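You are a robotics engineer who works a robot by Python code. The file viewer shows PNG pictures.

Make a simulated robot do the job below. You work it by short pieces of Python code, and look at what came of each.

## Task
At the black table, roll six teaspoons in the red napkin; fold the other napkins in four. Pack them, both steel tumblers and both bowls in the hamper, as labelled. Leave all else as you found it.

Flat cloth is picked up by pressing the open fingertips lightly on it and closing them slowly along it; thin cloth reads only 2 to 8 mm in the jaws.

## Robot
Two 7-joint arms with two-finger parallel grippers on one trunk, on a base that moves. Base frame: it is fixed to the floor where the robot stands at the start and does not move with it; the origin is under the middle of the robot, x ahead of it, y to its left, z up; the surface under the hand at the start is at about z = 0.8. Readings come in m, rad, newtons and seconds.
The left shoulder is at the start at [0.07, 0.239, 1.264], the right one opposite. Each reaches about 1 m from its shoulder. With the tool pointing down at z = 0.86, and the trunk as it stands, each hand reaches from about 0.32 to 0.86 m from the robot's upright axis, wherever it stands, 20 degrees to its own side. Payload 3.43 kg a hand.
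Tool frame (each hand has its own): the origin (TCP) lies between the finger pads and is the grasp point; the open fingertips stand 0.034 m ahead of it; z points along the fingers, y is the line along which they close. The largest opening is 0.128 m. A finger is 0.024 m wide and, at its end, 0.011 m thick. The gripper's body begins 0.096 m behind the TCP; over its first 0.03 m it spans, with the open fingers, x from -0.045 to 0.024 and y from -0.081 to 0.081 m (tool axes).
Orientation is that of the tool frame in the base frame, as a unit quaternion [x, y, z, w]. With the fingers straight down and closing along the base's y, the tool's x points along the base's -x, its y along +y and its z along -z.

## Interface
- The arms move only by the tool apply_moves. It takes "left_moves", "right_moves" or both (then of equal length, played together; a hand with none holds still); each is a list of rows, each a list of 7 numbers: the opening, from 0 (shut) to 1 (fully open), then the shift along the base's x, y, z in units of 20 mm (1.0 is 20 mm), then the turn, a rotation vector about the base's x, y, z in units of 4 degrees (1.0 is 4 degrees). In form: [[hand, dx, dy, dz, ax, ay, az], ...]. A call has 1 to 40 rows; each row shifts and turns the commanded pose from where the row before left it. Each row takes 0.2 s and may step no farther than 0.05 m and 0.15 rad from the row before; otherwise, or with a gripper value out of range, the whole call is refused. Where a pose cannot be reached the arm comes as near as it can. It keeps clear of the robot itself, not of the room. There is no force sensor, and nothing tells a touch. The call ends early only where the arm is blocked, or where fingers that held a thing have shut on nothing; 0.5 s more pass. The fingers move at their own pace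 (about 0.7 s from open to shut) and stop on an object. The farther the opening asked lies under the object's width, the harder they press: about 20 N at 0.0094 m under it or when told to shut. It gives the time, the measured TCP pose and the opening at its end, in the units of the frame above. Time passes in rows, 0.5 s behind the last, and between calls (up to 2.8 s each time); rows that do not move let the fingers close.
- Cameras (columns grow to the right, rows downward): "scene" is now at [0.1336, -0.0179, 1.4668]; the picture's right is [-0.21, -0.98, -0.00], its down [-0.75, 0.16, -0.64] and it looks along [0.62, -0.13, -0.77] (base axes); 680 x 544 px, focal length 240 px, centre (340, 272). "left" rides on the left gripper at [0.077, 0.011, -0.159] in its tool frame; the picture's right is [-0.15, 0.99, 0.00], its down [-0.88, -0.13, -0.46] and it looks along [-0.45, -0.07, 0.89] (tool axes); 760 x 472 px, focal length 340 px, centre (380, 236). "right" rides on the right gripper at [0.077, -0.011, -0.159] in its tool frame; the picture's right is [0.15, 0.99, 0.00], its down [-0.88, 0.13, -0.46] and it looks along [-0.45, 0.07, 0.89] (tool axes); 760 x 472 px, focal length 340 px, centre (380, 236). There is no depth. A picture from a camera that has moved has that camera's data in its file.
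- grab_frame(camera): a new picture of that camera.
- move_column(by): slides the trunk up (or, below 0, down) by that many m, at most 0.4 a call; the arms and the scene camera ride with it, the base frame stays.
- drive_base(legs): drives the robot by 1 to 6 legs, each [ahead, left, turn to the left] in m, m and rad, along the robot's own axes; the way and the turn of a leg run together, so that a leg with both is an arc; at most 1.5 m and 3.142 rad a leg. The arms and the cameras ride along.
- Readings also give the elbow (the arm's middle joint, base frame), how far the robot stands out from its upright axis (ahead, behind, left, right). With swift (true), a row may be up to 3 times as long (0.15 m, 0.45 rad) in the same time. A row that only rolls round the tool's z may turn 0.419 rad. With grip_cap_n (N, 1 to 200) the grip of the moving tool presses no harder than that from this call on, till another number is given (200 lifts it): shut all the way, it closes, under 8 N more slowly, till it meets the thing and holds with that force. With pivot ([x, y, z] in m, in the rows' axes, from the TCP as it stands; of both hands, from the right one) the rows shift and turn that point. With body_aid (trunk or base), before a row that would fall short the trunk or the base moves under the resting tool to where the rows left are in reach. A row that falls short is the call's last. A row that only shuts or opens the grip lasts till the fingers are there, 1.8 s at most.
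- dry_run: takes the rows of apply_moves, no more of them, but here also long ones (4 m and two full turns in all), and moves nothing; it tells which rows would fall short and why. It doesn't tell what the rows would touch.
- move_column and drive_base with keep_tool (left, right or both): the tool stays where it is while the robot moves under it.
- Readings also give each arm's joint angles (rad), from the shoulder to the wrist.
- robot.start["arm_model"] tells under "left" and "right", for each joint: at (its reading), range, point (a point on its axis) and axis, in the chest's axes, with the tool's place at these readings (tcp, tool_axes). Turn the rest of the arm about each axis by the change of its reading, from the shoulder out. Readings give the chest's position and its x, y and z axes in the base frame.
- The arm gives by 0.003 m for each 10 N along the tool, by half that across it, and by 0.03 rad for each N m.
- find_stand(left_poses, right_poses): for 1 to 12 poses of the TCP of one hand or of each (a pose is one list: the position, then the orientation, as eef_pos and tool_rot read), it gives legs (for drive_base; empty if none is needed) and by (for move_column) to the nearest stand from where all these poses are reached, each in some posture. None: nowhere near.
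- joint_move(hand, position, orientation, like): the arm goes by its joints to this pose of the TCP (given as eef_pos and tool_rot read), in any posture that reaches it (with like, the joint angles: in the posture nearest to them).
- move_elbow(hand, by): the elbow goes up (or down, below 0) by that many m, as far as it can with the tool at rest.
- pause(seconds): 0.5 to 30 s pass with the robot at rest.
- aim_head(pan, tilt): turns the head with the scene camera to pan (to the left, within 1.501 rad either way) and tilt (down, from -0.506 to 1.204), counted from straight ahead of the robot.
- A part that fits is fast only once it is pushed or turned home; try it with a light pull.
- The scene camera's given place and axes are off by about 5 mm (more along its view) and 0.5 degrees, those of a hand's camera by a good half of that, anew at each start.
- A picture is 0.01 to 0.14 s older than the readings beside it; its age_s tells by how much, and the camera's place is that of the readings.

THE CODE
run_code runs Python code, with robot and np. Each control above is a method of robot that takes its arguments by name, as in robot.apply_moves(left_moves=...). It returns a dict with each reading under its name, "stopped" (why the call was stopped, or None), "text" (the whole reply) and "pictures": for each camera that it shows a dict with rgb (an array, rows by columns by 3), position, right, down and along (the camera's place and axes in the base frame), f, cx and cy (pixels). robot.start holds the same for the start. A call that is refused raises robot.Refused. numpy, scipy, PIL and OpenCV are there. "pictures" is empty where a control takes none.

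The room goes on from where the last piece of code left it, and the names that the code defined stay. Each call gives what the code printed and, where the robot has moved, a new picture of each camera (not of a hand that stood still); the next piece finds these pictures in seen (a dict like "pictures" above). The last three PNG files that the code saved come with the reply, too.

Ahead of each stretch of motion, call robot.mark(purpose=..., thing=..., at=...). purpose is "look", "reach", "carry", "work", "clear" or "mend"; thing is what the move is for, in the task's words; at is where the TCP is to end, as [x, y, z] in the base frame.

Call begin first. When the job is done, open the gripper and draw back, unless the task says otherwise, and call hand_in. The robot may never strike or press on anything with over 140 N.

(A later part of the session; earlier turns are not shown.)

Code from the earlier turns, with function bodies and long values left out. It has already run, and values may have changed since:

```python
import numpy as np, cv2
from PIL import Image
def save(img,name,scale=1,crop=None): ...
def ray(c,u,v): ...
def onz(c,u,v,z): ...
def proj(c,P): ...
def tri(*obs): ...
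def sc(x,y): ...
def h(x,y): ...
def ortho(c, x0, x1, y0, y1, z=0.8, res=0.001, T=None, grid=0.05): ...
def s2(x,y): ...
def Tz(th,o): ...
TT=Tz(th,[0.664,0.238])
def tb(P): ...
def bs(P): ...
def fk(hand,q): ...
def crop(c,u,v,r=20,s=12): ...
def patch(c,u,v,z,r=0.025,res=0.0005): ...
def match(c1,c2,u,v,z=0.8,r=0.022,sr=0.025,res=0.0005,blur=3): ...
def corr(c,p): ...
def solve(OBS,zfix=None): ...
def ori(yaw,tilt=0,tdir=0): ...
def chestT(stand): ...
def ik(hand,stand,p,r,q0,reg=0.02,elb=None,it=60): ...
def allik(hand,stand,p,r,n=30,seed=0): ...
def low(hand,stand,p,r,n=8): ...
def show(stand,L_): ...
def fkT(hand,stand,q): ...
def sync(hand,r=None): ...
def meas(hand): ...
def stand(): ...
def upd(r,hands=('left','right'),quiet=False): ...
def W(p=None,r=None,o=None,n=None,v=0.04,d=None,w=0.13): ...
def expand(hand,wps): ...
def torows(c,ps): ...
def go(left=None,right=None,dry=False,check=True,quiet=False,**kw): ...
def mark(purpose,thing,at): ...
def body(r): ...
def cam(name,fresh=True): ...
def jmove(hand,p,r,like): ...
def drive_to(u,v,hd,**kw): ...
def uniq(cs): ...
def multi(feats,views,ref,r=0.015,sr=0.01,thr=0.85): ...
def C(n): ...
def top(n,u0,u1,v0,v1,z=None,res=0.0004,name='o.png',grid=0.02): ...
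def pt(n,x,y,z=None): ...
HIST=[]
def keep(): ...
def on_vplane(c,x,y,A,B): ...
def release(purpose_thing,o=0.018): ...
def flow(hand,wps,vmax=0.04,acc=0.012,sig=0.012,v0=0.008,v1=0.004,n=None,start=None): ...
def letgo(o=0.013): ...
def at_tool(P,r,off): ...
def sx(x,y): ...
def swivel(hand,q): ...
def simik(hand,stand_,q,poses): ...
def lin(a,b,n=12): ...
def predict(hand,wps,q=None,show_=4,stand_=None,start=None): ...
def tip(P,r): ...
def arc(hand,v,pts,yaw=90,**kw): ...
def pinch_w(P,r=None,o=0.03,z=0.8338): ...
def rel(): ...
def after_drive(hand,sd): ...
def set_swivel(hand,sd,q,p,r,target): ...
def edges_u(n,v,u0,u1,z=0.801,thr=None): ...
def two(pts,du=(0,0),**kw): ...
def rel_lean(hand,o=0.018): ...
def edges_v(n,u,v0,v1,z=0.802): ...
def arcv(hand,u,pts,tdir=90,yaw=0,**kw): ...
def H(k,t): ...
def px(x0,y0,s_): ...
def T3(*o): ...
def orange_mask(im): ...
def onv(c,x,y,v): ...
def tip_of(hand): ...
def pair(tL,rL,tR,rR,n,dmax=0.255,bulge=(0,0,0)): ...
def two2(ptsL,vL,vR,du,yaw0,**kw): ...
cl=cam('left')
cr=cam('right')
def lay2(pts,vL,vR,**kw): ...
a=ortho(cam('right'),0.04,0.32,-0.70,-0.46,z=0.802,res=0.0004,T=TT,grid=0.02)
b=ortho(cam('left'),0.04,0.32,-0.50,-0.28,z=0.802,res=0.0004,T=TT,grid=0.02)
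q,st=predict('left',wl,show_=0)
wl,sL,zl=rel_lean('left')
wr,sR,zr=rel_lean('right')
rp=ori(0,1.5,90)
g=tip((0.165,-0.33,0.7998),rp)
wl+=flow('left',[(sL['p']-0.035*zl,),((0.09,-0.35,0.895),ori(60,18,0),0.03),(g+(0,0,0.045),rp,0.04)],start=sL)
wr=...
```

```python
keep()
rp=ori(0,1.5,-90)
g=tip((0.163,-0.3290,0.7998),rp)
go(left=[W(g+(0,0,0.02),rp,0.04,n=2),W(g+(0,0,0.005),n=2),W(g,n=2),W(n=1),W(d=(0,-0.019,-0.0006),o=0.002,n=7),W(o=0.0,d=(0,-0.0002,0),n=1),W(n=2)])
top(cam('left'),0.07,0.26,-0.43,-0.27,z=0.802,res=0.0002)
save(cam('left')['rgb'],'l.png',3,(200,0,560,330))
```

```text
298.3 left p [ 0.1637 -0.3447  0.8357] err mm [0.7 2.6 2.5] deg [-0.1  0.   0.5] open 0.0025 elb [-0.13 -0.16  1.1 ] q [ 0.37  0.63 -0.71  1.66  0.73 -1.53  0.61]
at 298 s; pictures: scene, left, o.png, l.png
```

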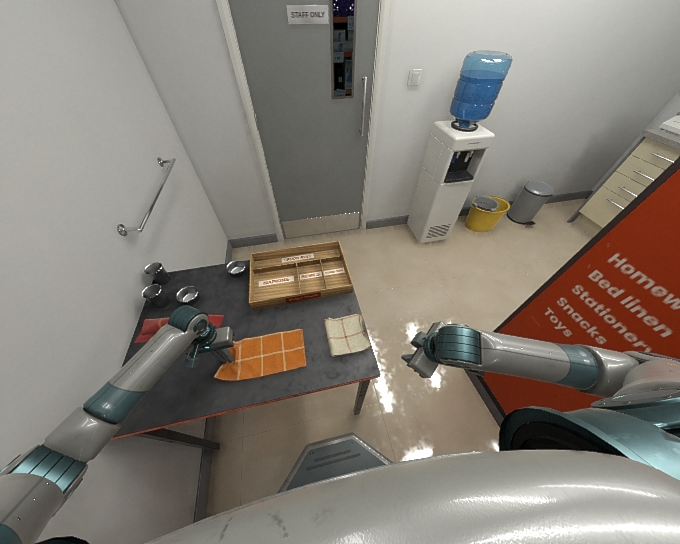

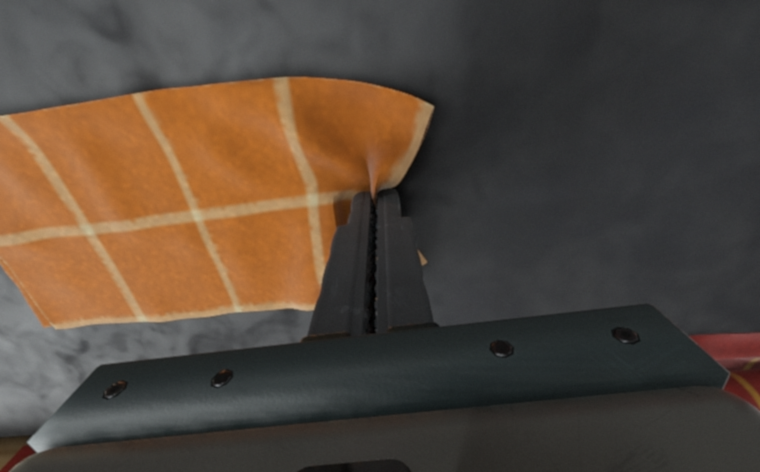

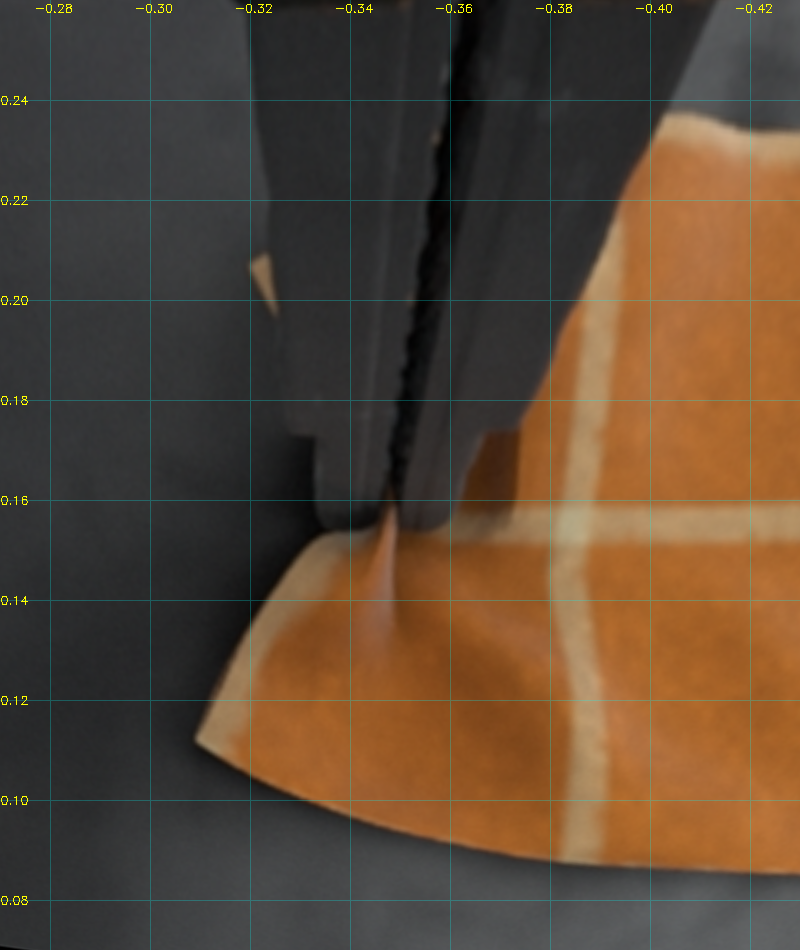

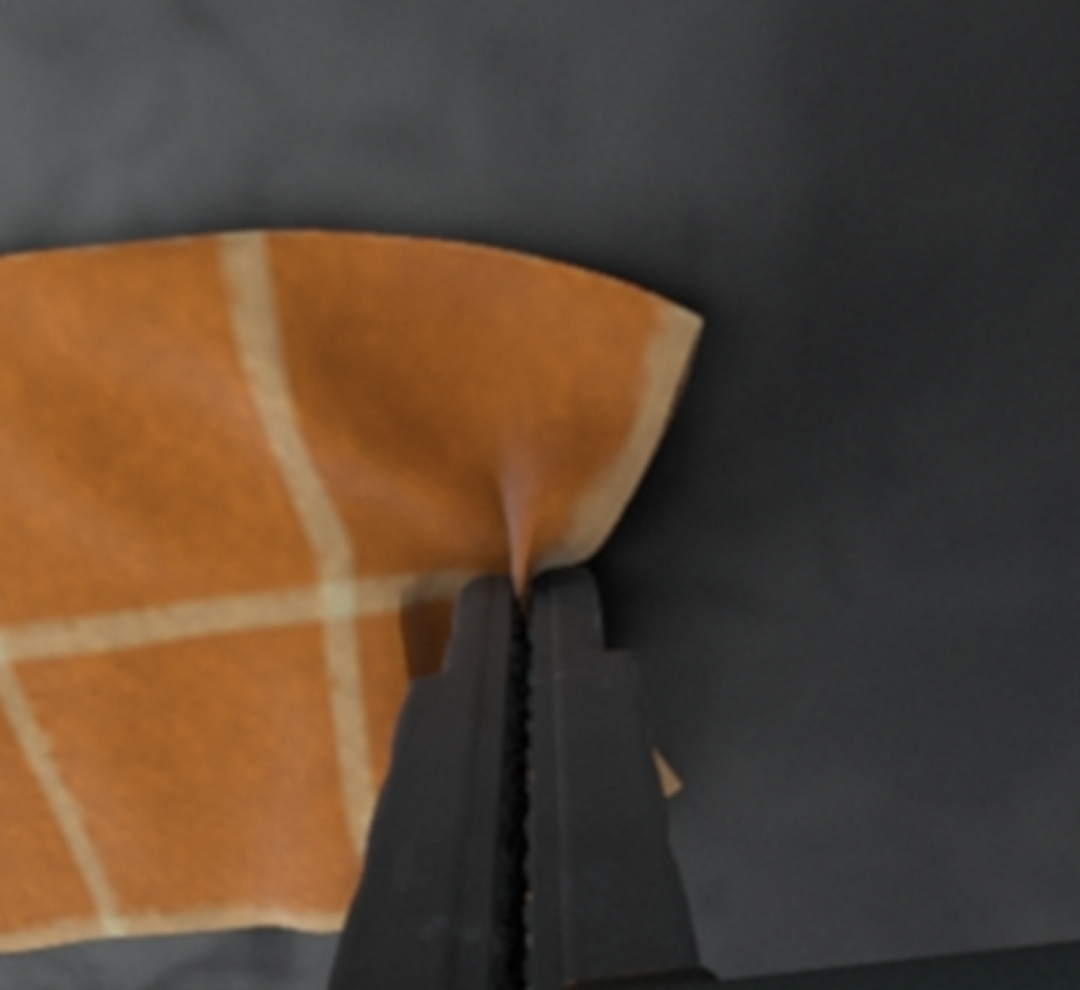

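```python
keep()
mark('work','orange napkin, second fold',(0.163,-0.595,0.845))
go(left=flow('left',[((0.163,-0.350,0.862),),((0.163,-0.368,0.898),ori(0))],vmax=0.02))
save(cam('left')['rgb'],'l.png',3,(200,0,560,330))
save(cam('scene')['rgb'],'s.png',8,(190,300,330,400))
```

```text
299.9 left p [ 0.1624 -0.3656  0.8969] err mm [-0.6  2.4 -1.1] deg [-0.2  0.2  0.4] open 0.0025 elb [-0.11 -0.16  1.12] q [ 0.43  0.64 -0.72  1.81  0.76 -1.7   0.72]
at 300 s; pictures: scene, left, l.png, s.png
```

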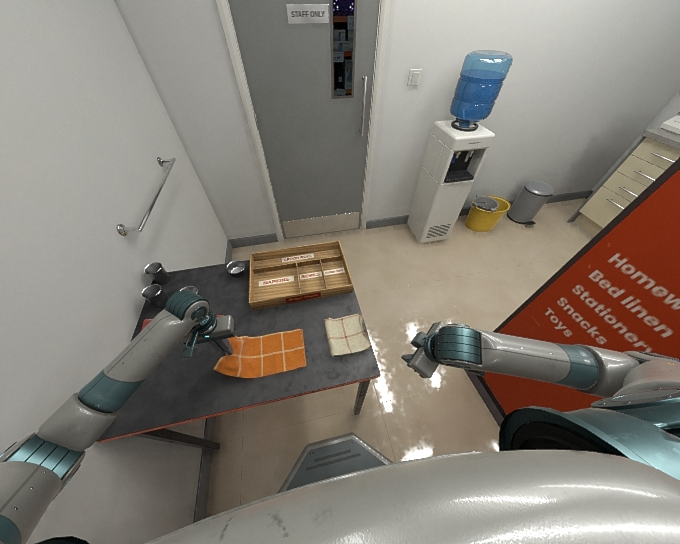

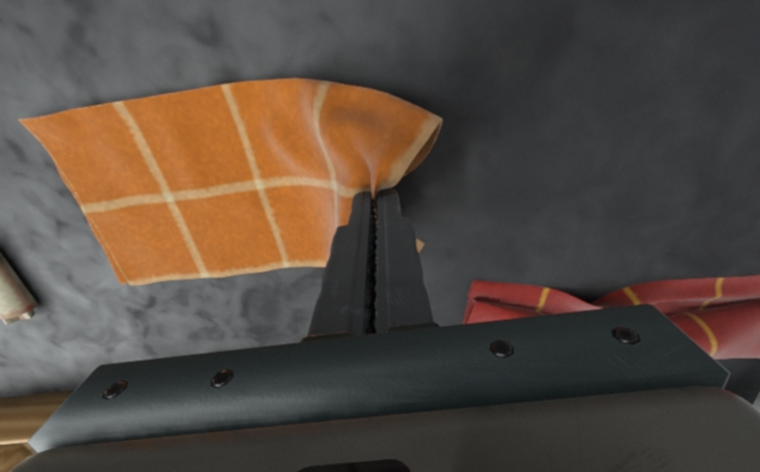

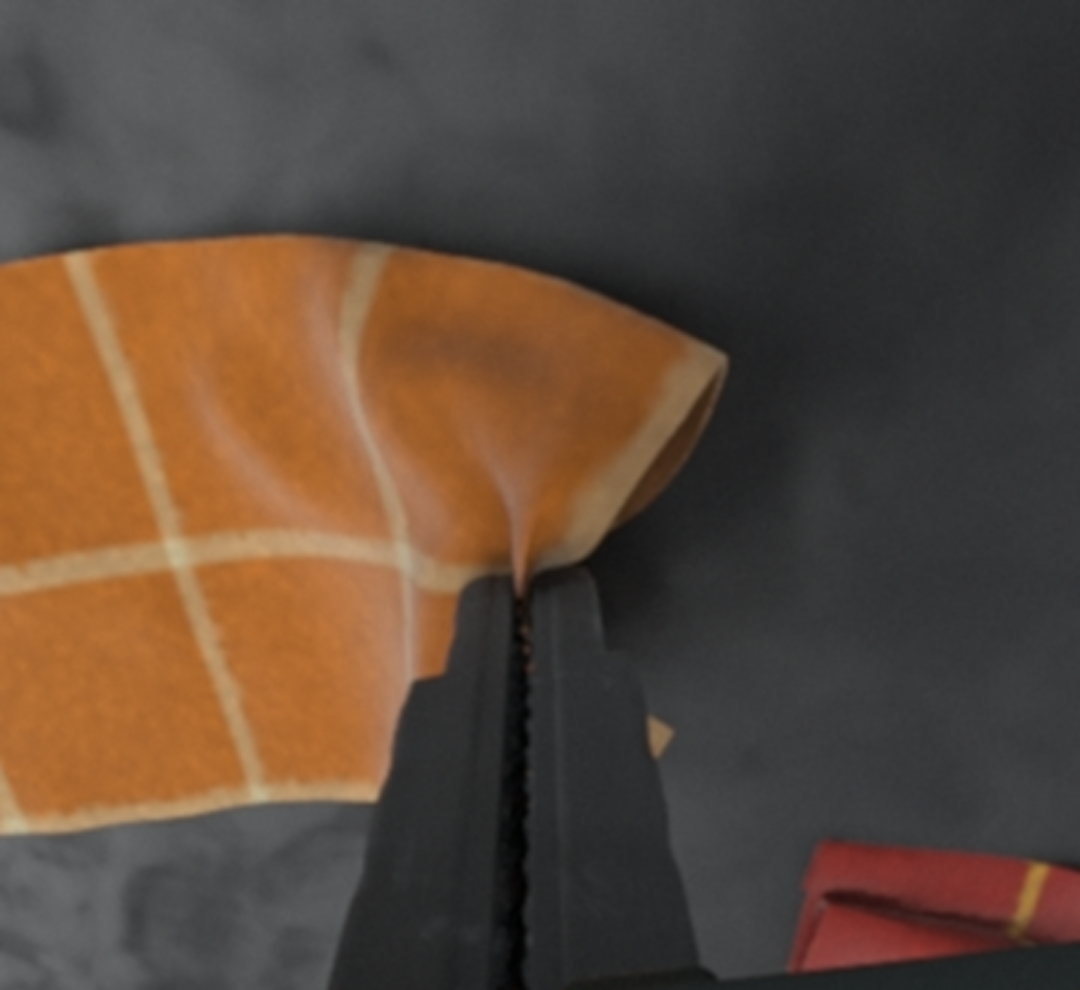

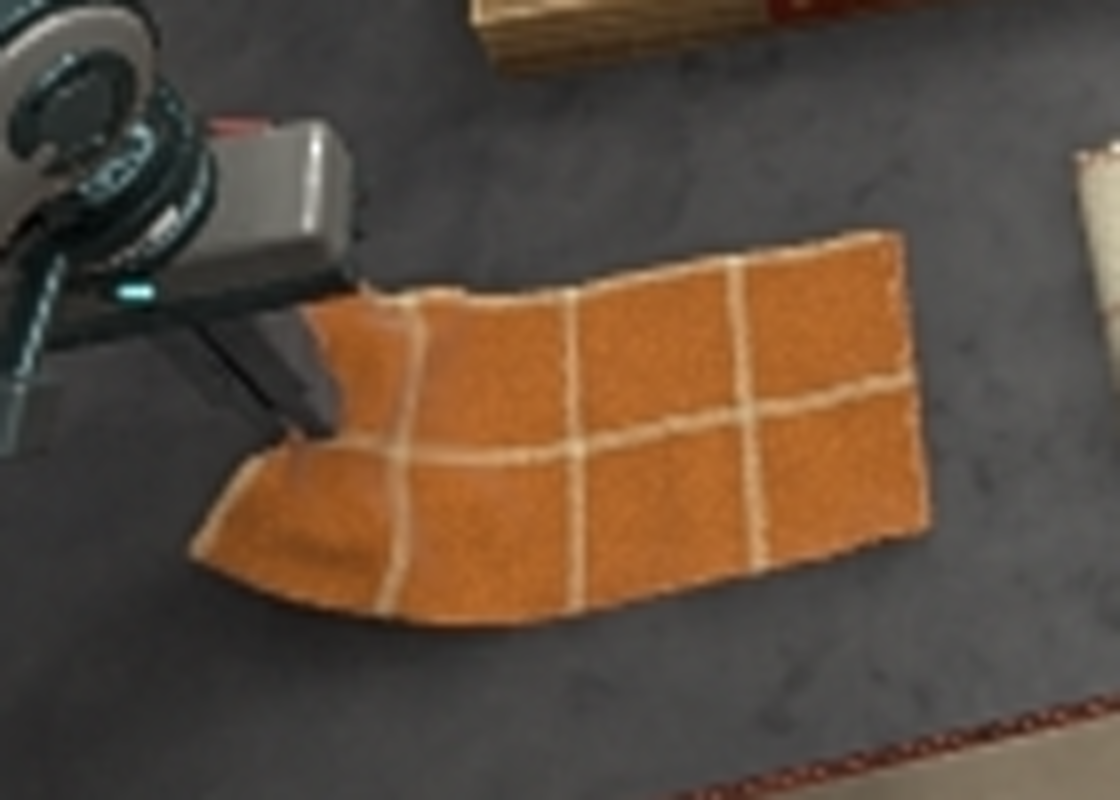

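```python
keep()
c=cam('left');im=Image.fromarray(np.clip((c['rgb']/255.)**0.6*255,0,255).astype(np.uint8)).crop((300,60,480,330)).resize((900,1350),Image.LANCZOS)
from PIL import ImageDraw
d=ImageDraw.Draw(im)
for v,col in ((-0.318,'cyan'),(-0.335,'yellow'),(-0.35,'lime')):
    uv=proj(c,np.array([bs((u,v,0.801)) for u in np.arange(0.09,0.241,0.015)]))
    for x,y in uv: d.ellipse([(x-300)*5-3,(y-60)*5-3,(x-300)*5+3,(y-60)*5+3],fill=col)
im.save('l.png')
save(cam('right')['rgb'],'r.png',3,(330,200,560,380))
```

```text
at 300 s; pictures: l.png, r.png
```

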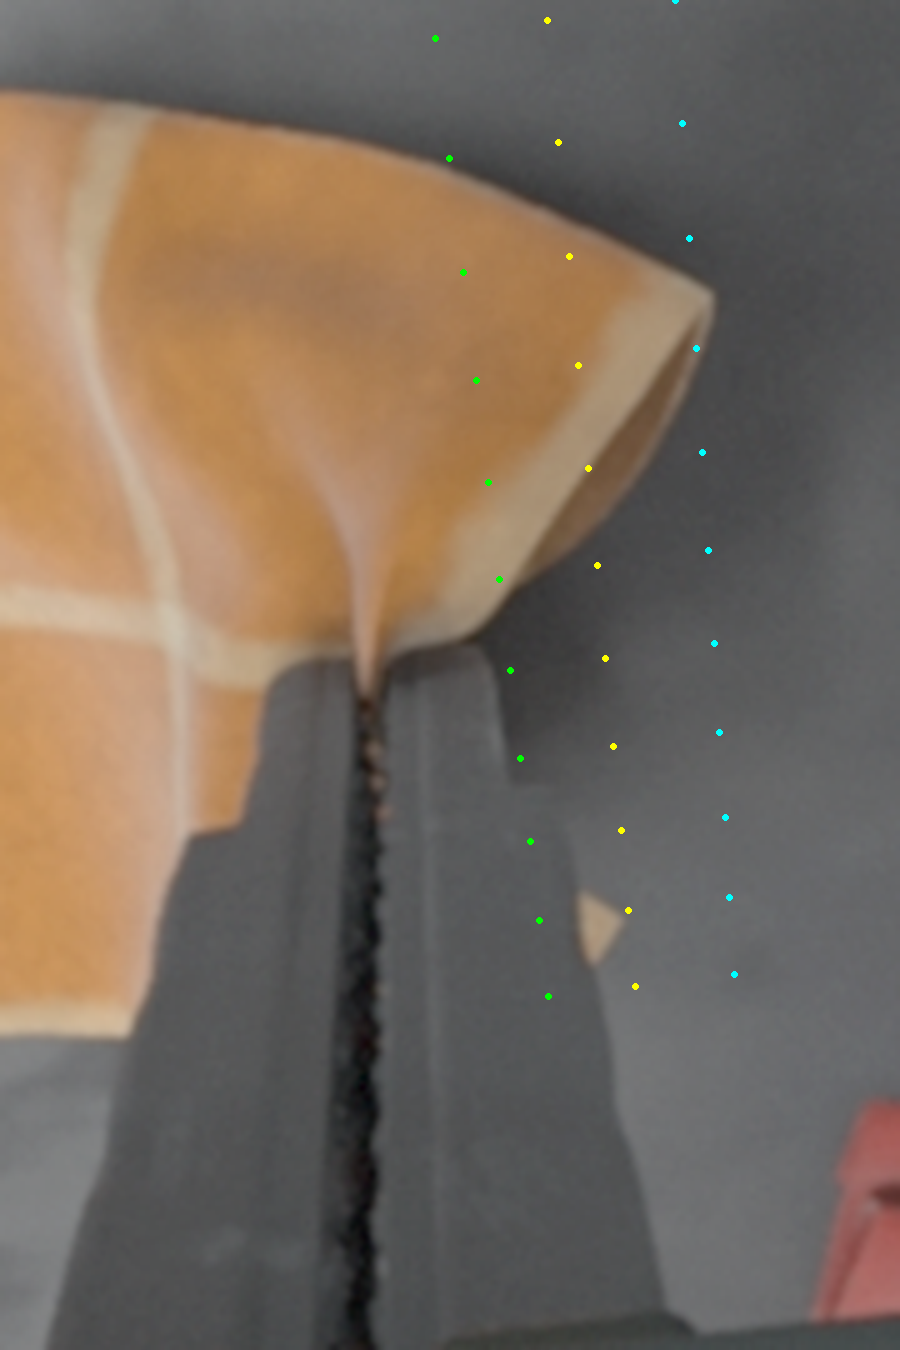

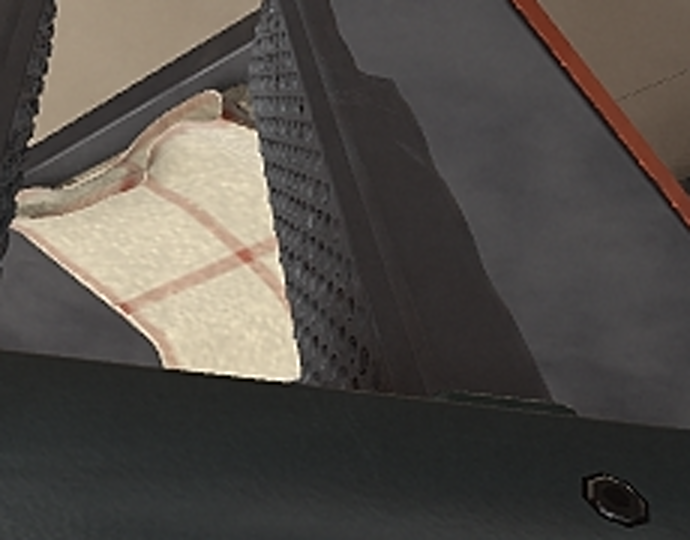

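```python
w=arcv('left',0.162,[(-0.40,0.895,6),(-0.445,0.908,14),(-0.49,0.90,22)],vmax=0.022)
predict('left',w,show_=0)
go(left=w)
save(cam('left')['rgb'],'l.png',3,(200,0,560,330))
save(cam('scene')['rgb'],'s.png',8,(190,300,330,400))
```

```text
left rows 9 max elbow v -0.169, min elbow z 1.105, max wrist v -0.384, min j6 -2.01, max err 0.000
302.1 left p [ 0.1625 -0.5009  0.9304] err mm [ 0.5  1.9 -1.1] deg [-0.2 -0.   0.4] open 0.0022 elb [ 0.03 -0.28  1.15] q [ 0.82  0.37 -1.31  1.74  0.74 -1.98  1.22]
at 302 s; pictures: scene, left, l.png, s.png
```

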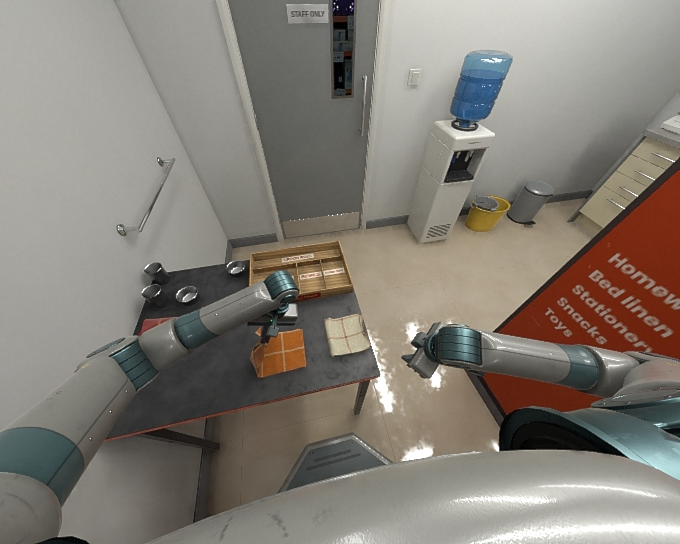

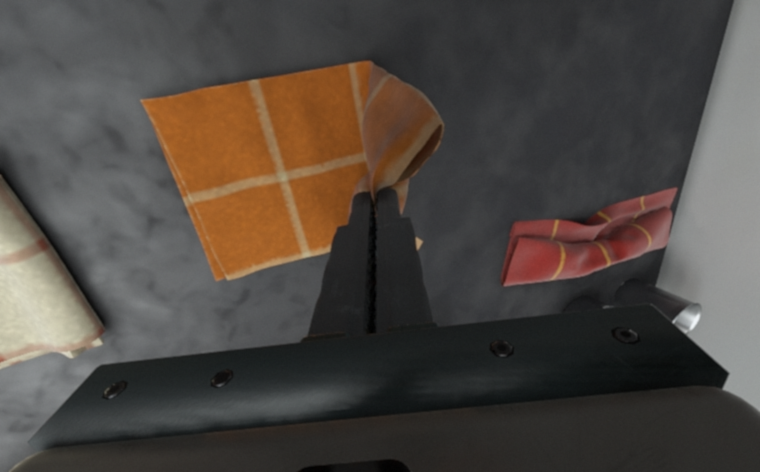

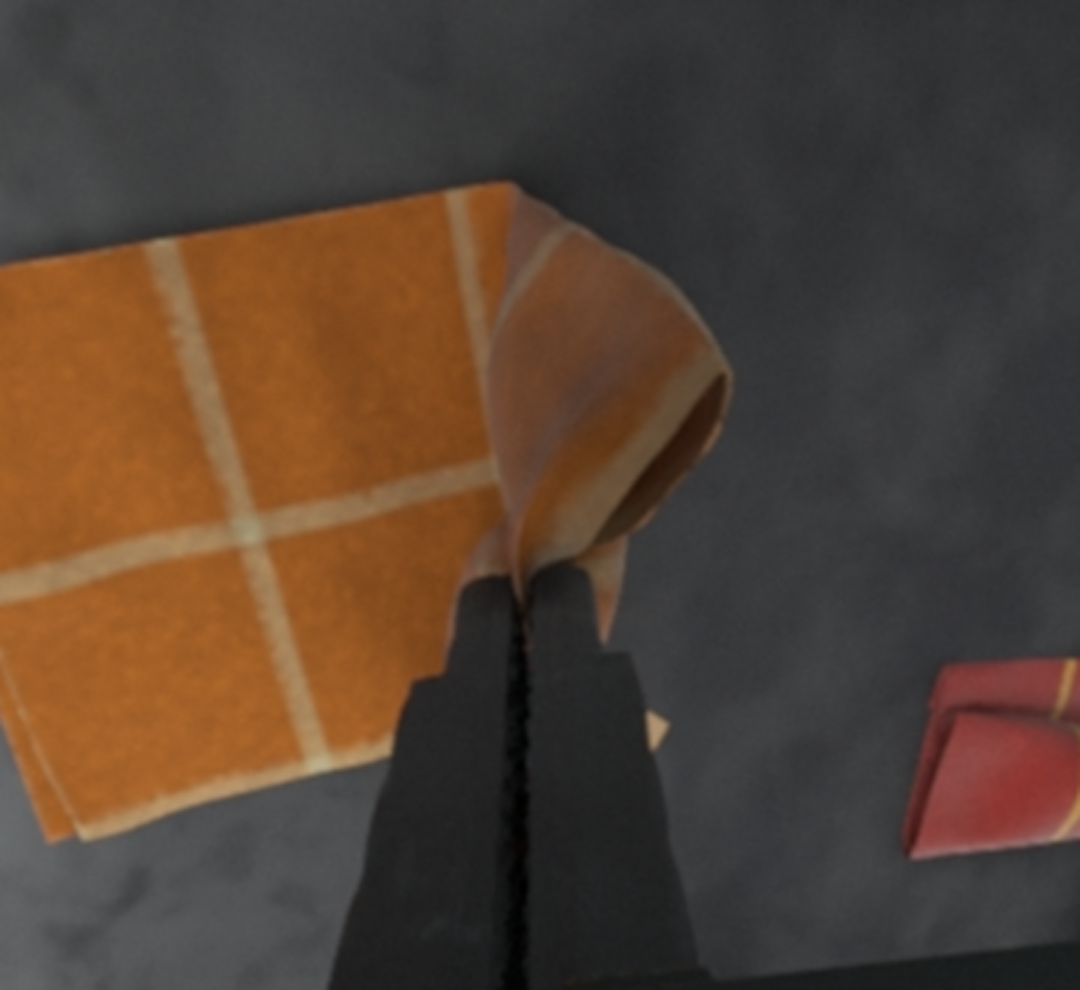

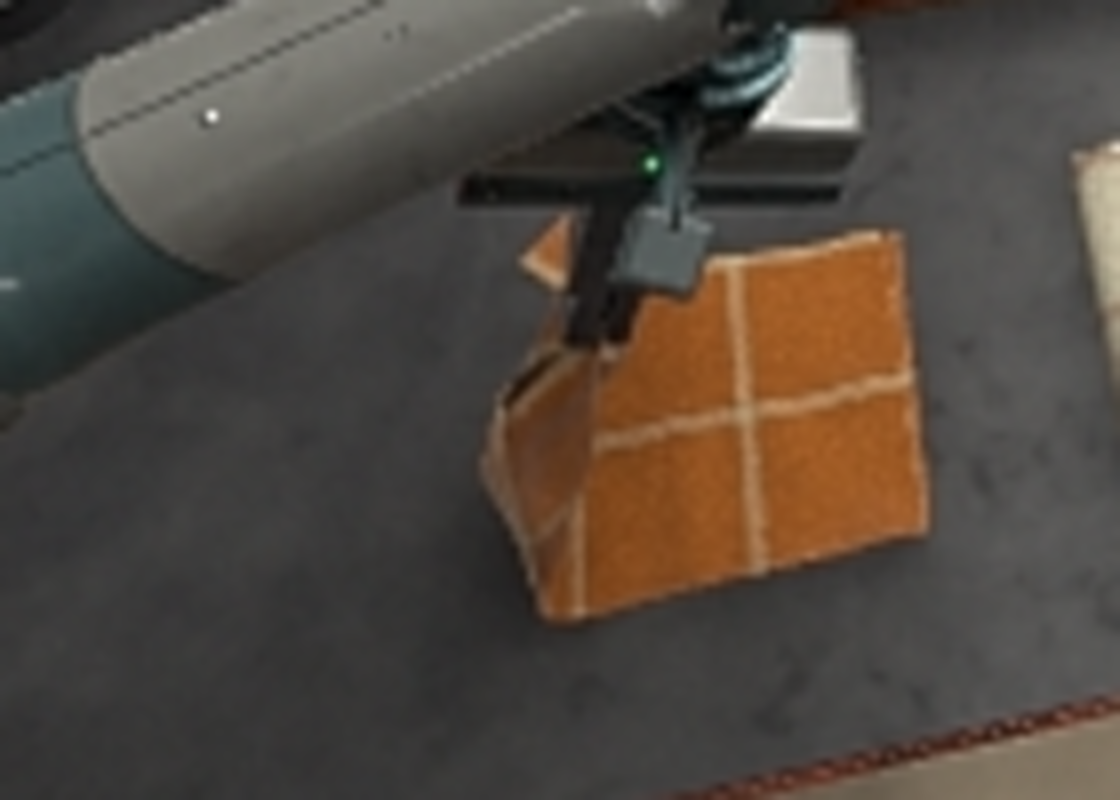

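```python
keep()
w=arcv('left',0.161,[(-0.525,0.88,28),(-0.56,0.845,35),(-0.576,0.822,38)],vmax=0.022)
predict('left',w,show_=0)
go(left=w)
top(cam('left'),0.05,0.28,-0.66,-0.42,z=0.804,res=0.0003)
save(cam('scene')['rgb'],'s.png',8,(220,300,360,400))
```

```text
left rows 8 max elbow v -0.294, min elbow z 1.137, max wrist v -0.608, min j6 -2.01, max err 0.000
304.4 left p [ 0.1612 -0.5949  0.8477] err mm [ 0.2  2.1 -1.1] deg [-0.1 -0.   0. ] open 0.0022 elb [ 0.07 -0.44  1.17] q [ 0.95 -0.03 -1.77  1.17  0.89 -1.85  1.37]
at 304 s; pictures: scene, left, o.png, s.png
```

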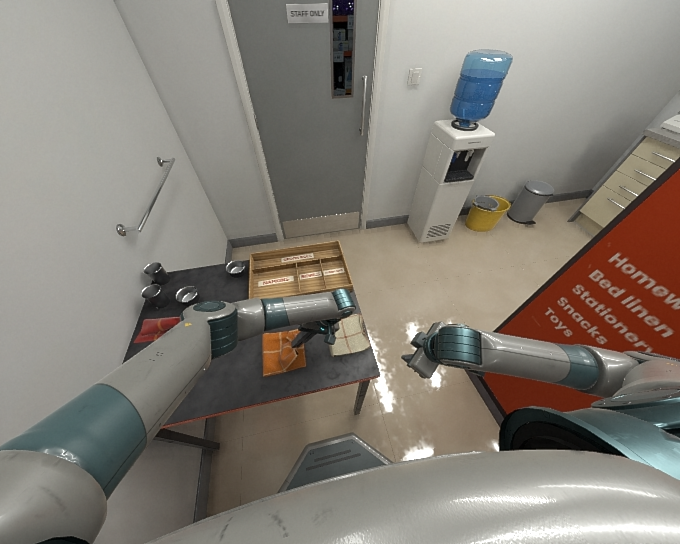

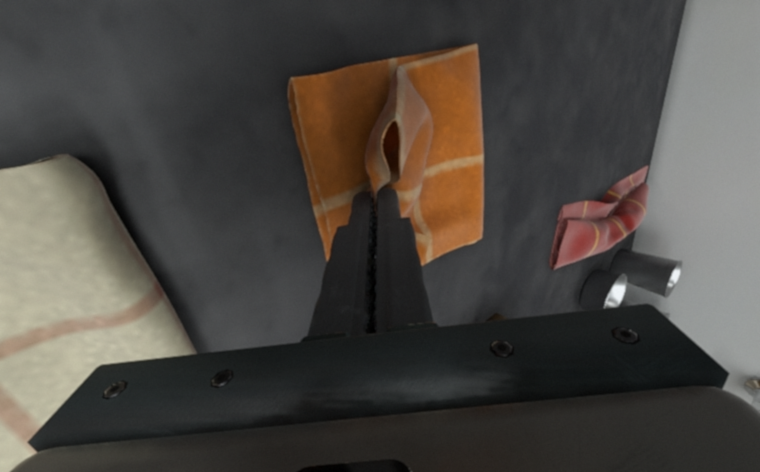

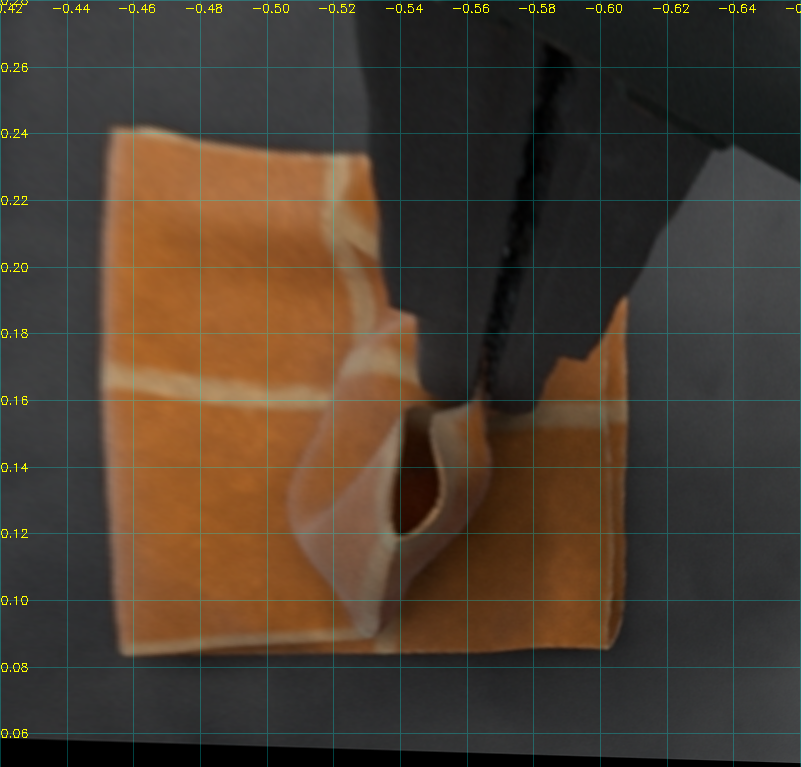

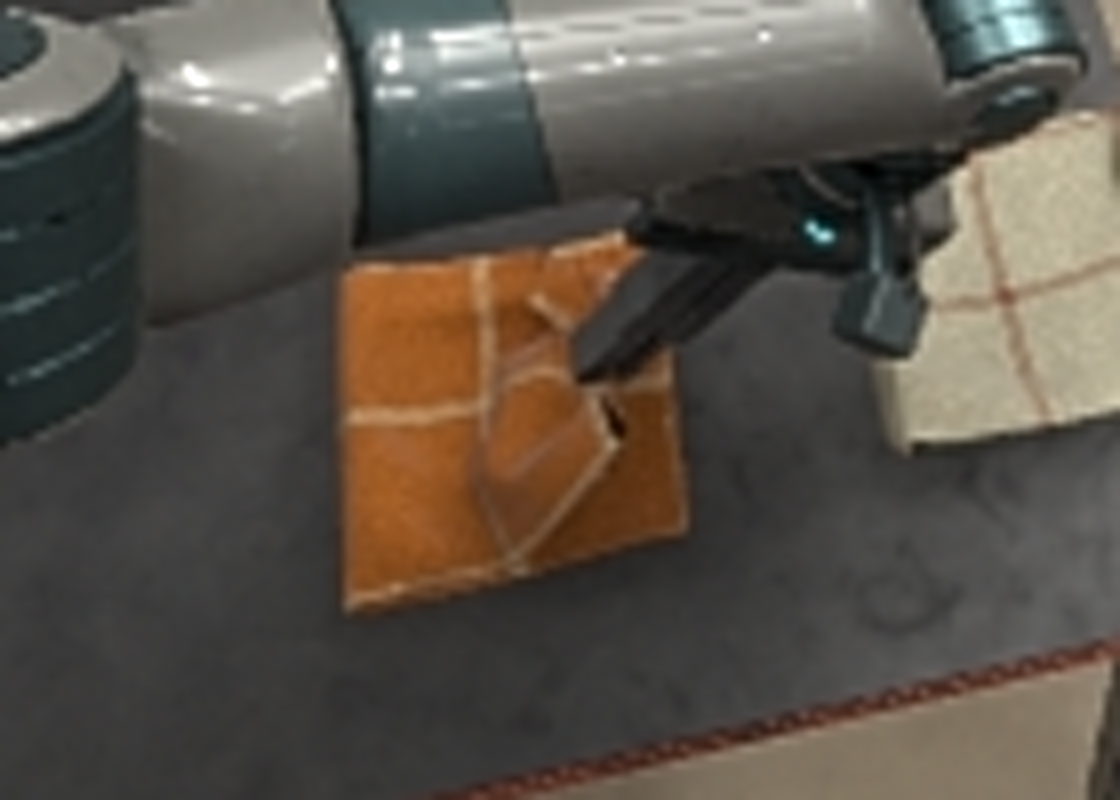

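```python
keep()
r38=ori(0,38,90)
go(left=[W(tip((0.160,-0.589,0.8150),r38),n=3),W(d=(0,-0.002,0.002),o=0.02,n=1),W(d=(0,-0.002,0.0005),n=2),W(d=(0,-0.042,0.002),n=6)])
top(cam('left'),0.05,0.28,-0.66,-0.42,z=0.804,res=0.0003)
save(cam('scene')['rgb'],'s.png',8,(240,300,380,400))
```

```text
307.9 left p [ 0.16   -0.654   0.8448] err mm [-0.   2.  -1.5] deg [-0.   0.1  0.1] open 0.0201 elb [ 0.05 -0.51  1.17] q [ 0.92 -0.18 -1.76  0.98  0.88 -1.84  1.32]
at 308 s; pictures: scene, left, o.png, s.png
```

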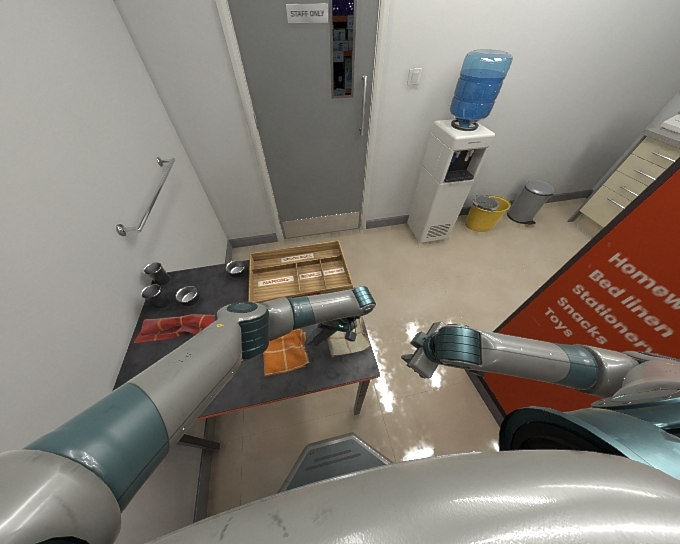

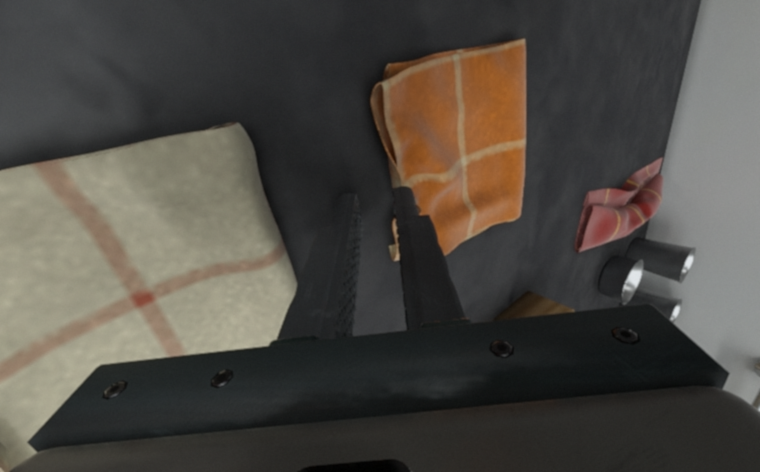

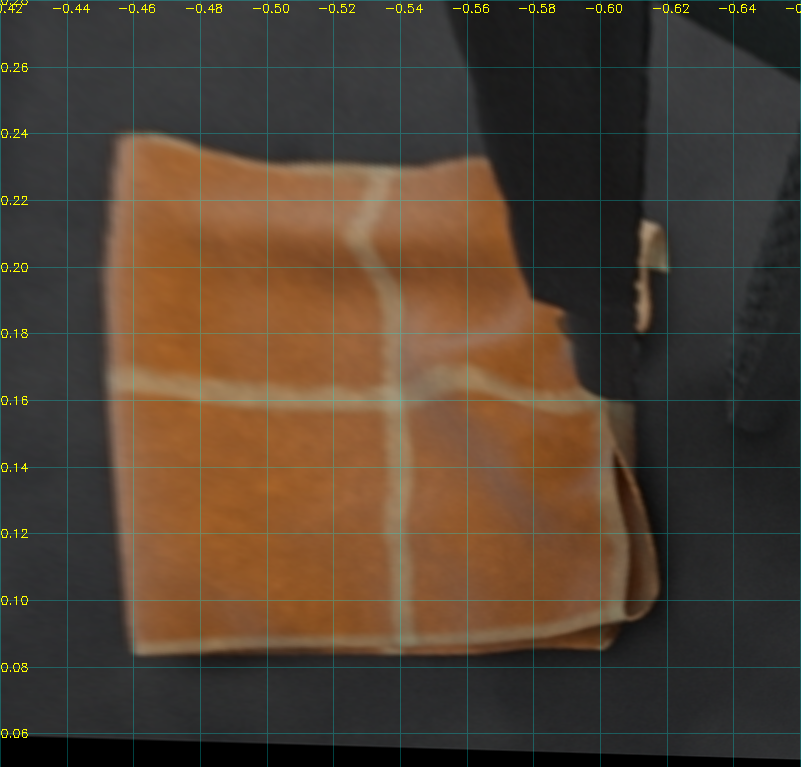

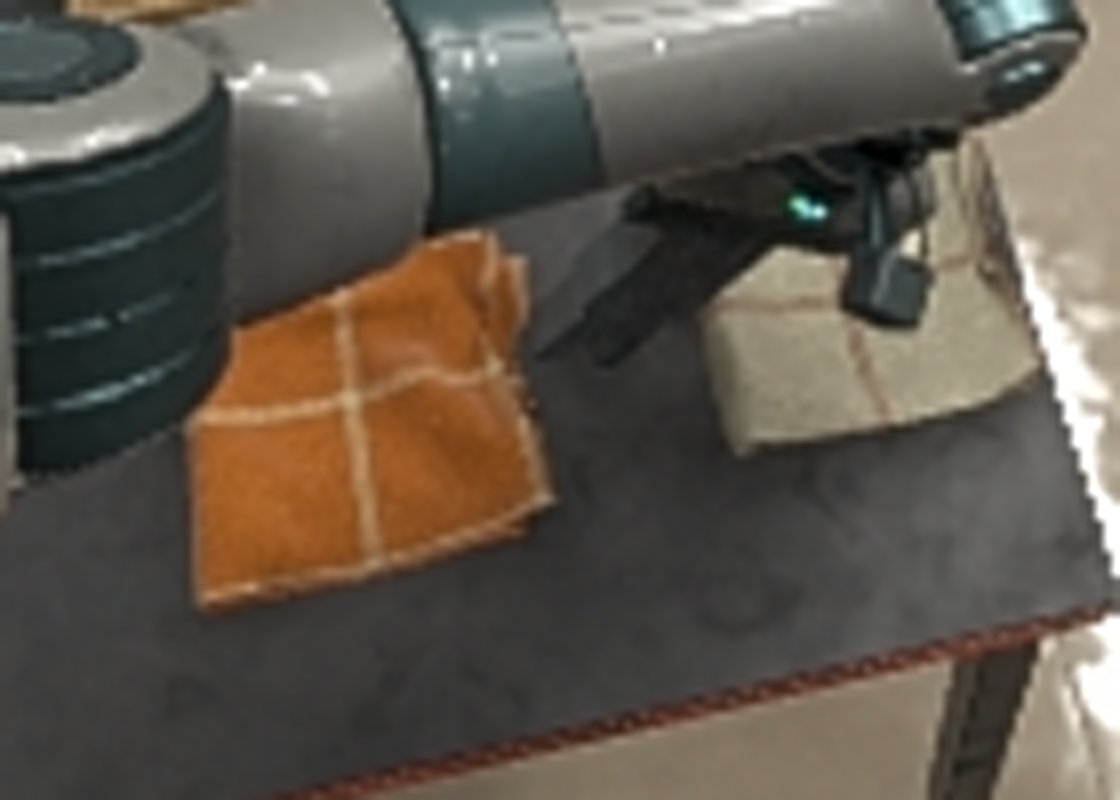

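```python
keep()
print([(k,round(t,1)) for k,c,t in HIST if k!='scene'])
save(H('right',186.2)['rgb'],'a.png',1.8); save(H('left',186.2)['rgb'],'b.png',1.8)
```

```text
[('right', 23.8), ('left', 23.8), ('right', 28.6), ('left', 28.6), ('right', 31.2), ('left', 31.2), ('right', 34.0), ('left', 34.0), ('right', 37.8), ('left', 37.8), ('right', 40.3), ('left', 40.3), ('right', 44.6), ('left', 44.6), ('right', 49.4), ('left', 49.4), ('right', 54.9), ('left', 54.9), ('right', 60.2), ('left', 60.2), ('right', 66.7), ('left', 66.7), ('right', 72.2), ('left', 72.2), ('right', 77.9), ('left', 77.9), ('right', 83.2), ('left', 83.2), ('right', 85.0), ('left', 85.0), ('right', 106.9), ('left', 106.9), ('right', 111.3), ('left', 111.3), ('right', 118.0), ('left', 118.0), ('right', 135.1), ('left', 135.1), ('right', 139.9), ('left', 139.9), ('right', 146.0), ('left', 146.0), ('right', 156.2), ('left', 156.2), ('right', 157.9), ('left', 157.9), ('right', 161.4), ('left', 161.4), ('right', 169.7), ('left', 169.7), ('right', 173.1), ('left', 173.1), ('right', 178.7), ('left', 178.7), ('right', 182.3), ('left', 182.3), ('right', 186.2), ('left', 186.2), ('right', 190.9), ('left', 190.9), ('right', 196.0), ('left', 196.0), ('right', 199.6), ('left', 199.6), ('right', 201.1), ('left', 201.1), ('right', 203.1), ('left', 203.1), ('right', 206.2), ('left', 206.2), ('right', 208.9), ('left', 208.9), ('right', 216.2), ('left', 216.2), ('right', 217.9), ('left', 217.9), ('right', 221.5), ('left', 221.5), ('right', 224.6), ('left', 224.6), ('right', 229.0), ('left', 229.0), ('right', 236.8), ('left', 236.8), ('right', 247.3), ('left', 247.3), ('right', 251.4), ('left', 251.4), ('right', 255.6), ('left', 255.6), ('right', 262.0), ('left', 262.0), ('right', 267.9), ('left', 267.9), ('right', 273.1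), ('left', 273.1), ('right', 284.4), ('left', 284.4), ('right', 289.3), ('left', 289.3), ('right', 294.8), ('left', 294.8), ('right', 298.3), ('left', 298.3), ('right', 299.9), ('left', 299.9), ('right', 302.1), ('left', 302.1), ('right', 304.4), ('left', 304.4), ('right', 307.9), ('left', 307.9)]
at 308 s; pictures: a.png, b.png
```

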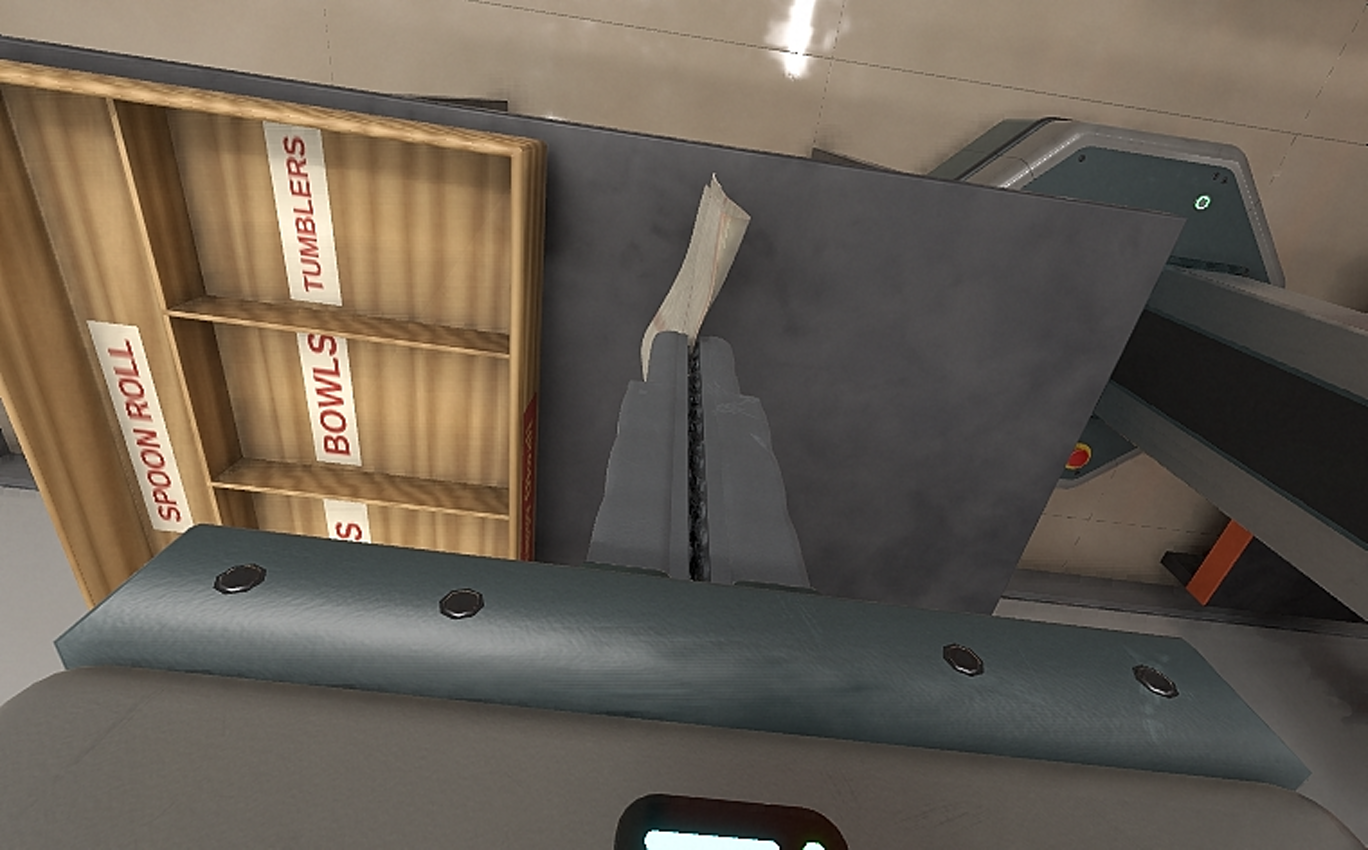

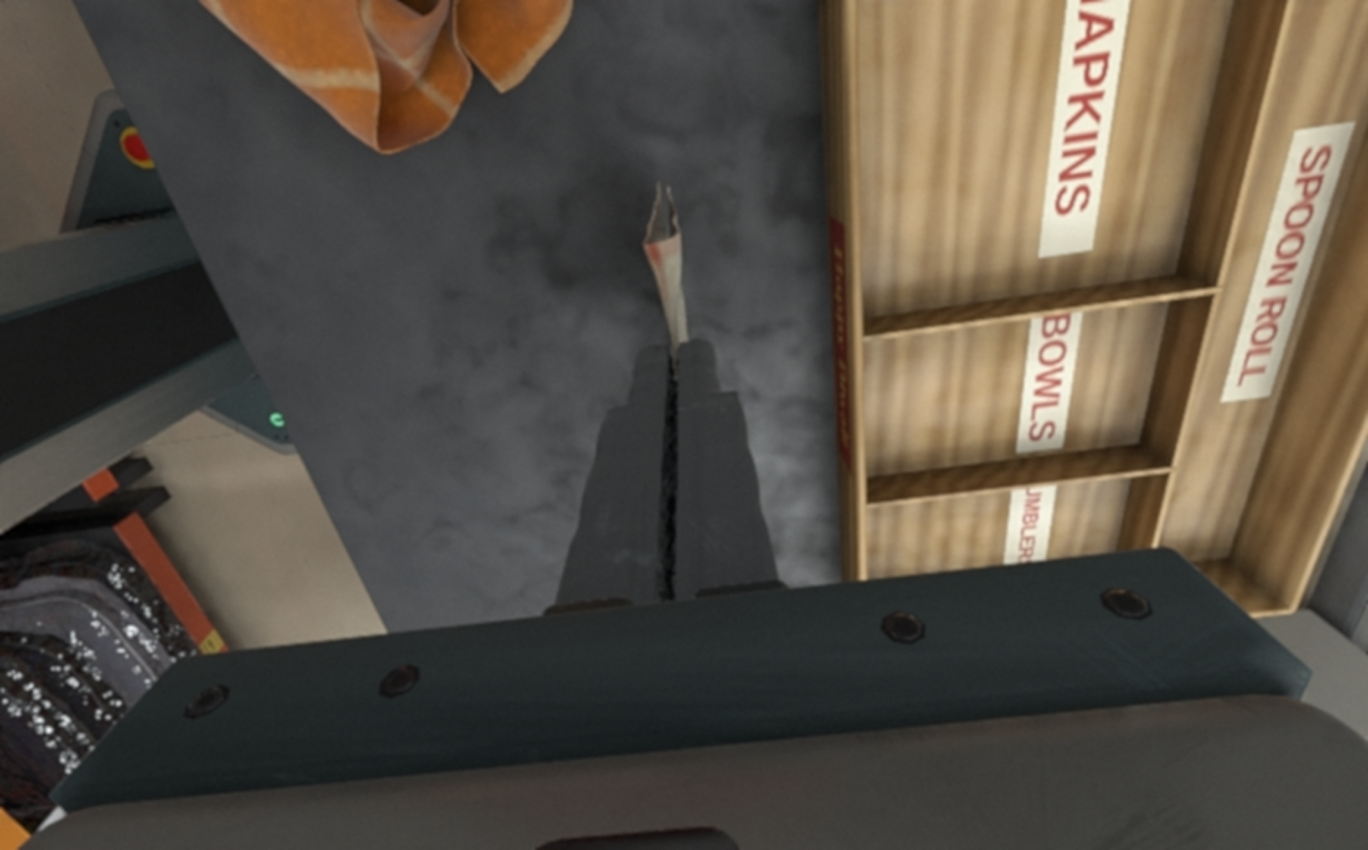

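```python
A=H('right',186.2);B=H('left',186.2);f=px(0,0,1.8);g_=px(0,0,1.5)
def o(c,fn,x,y): return (c,)+tuple(fn(x,y))
print('J1 back',T3(o(A,f,213,485),o(B,f,1218,290),o(cr,g_,332,103)))
print('J2 back',T3(o(A,f,168,313),o(B,f,1170,469)))
print('J1 front',T3(o(A,f,508,516),o(B,f,864,336),o(cr,g_,517,141)))
print('J2 front',T3(o(A,f,509,355),o(B,f,868,504)))
print('FL top',T3(o(cr,g_,500,417),o(cl,g_,497,167)))
print('BL top',T3(o(cr,g_,270,314),o(cl,g_,241,191)))
print('back divider left',T3(o(cr,g_,346,328),o(cl,g_,318,176)))
print('label',T3(o(cr,g_,431,325),o(cl,g_,408,135)),T3(o(cr,g_,409,321),o(cl,g_,381,138)))
a=ortho(A,0.32,0.66,-0.86,-0.58,z=0.858,res=0.0004,T=TT,grid=0.02);b=ortho(cr,0.32,0.66,-0.66,-0.38,z=0.858,res=0.0004,T=TT,grid=0.02)
Image.fromarray(np.hstack([b,a])).save('o.png')
a=ortho(A,0.32,0.66,-0.86,-0.58,z=0.806,res=0.0004,T=TT,grid=0.02);b=ortho(cr,0.32,0.66,-0.66,-0.38,z=0.806,res=0.0004,T=TT,grid=0.02)
Image.fromarray(np.hstack([b,a])).save('o2.png')
```

```text
J1 back (array([ 0.537 , -0.6178,  0.8372]), [0.0003, 0.0004, 0.0006])
J2 back (array([ 0.5377, -0.725 ,  0.8369]), [0.001, 0.001])
J1 front (array([ 0.3626, -0.6191,  0.8371]), [0.0018, 0.0028, 0.004])
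J2 front (array([ 0.3625, -0.7261,  0.8342]), [0.0001, 0.0001])
FL top (array([ 0.3507, -0.4217,  0.8519]), [0.0015, 0.0015])
BL top (array([ 0.6162, -0.4217,  0.8566]), [0.0012, 0.0012])
back divider left (array([ 0.5416, -0.4252,  0.8334]), [0.002, 0.002])
label (array([ 0.466 , -0.4445,  0.8015]), [0.0011, 0.0011]) (array([ 0.4839, -0.4455,  0.8114]), [0.0016, 0.0016])
at 308 s; pictures: o.png, o2.png
```

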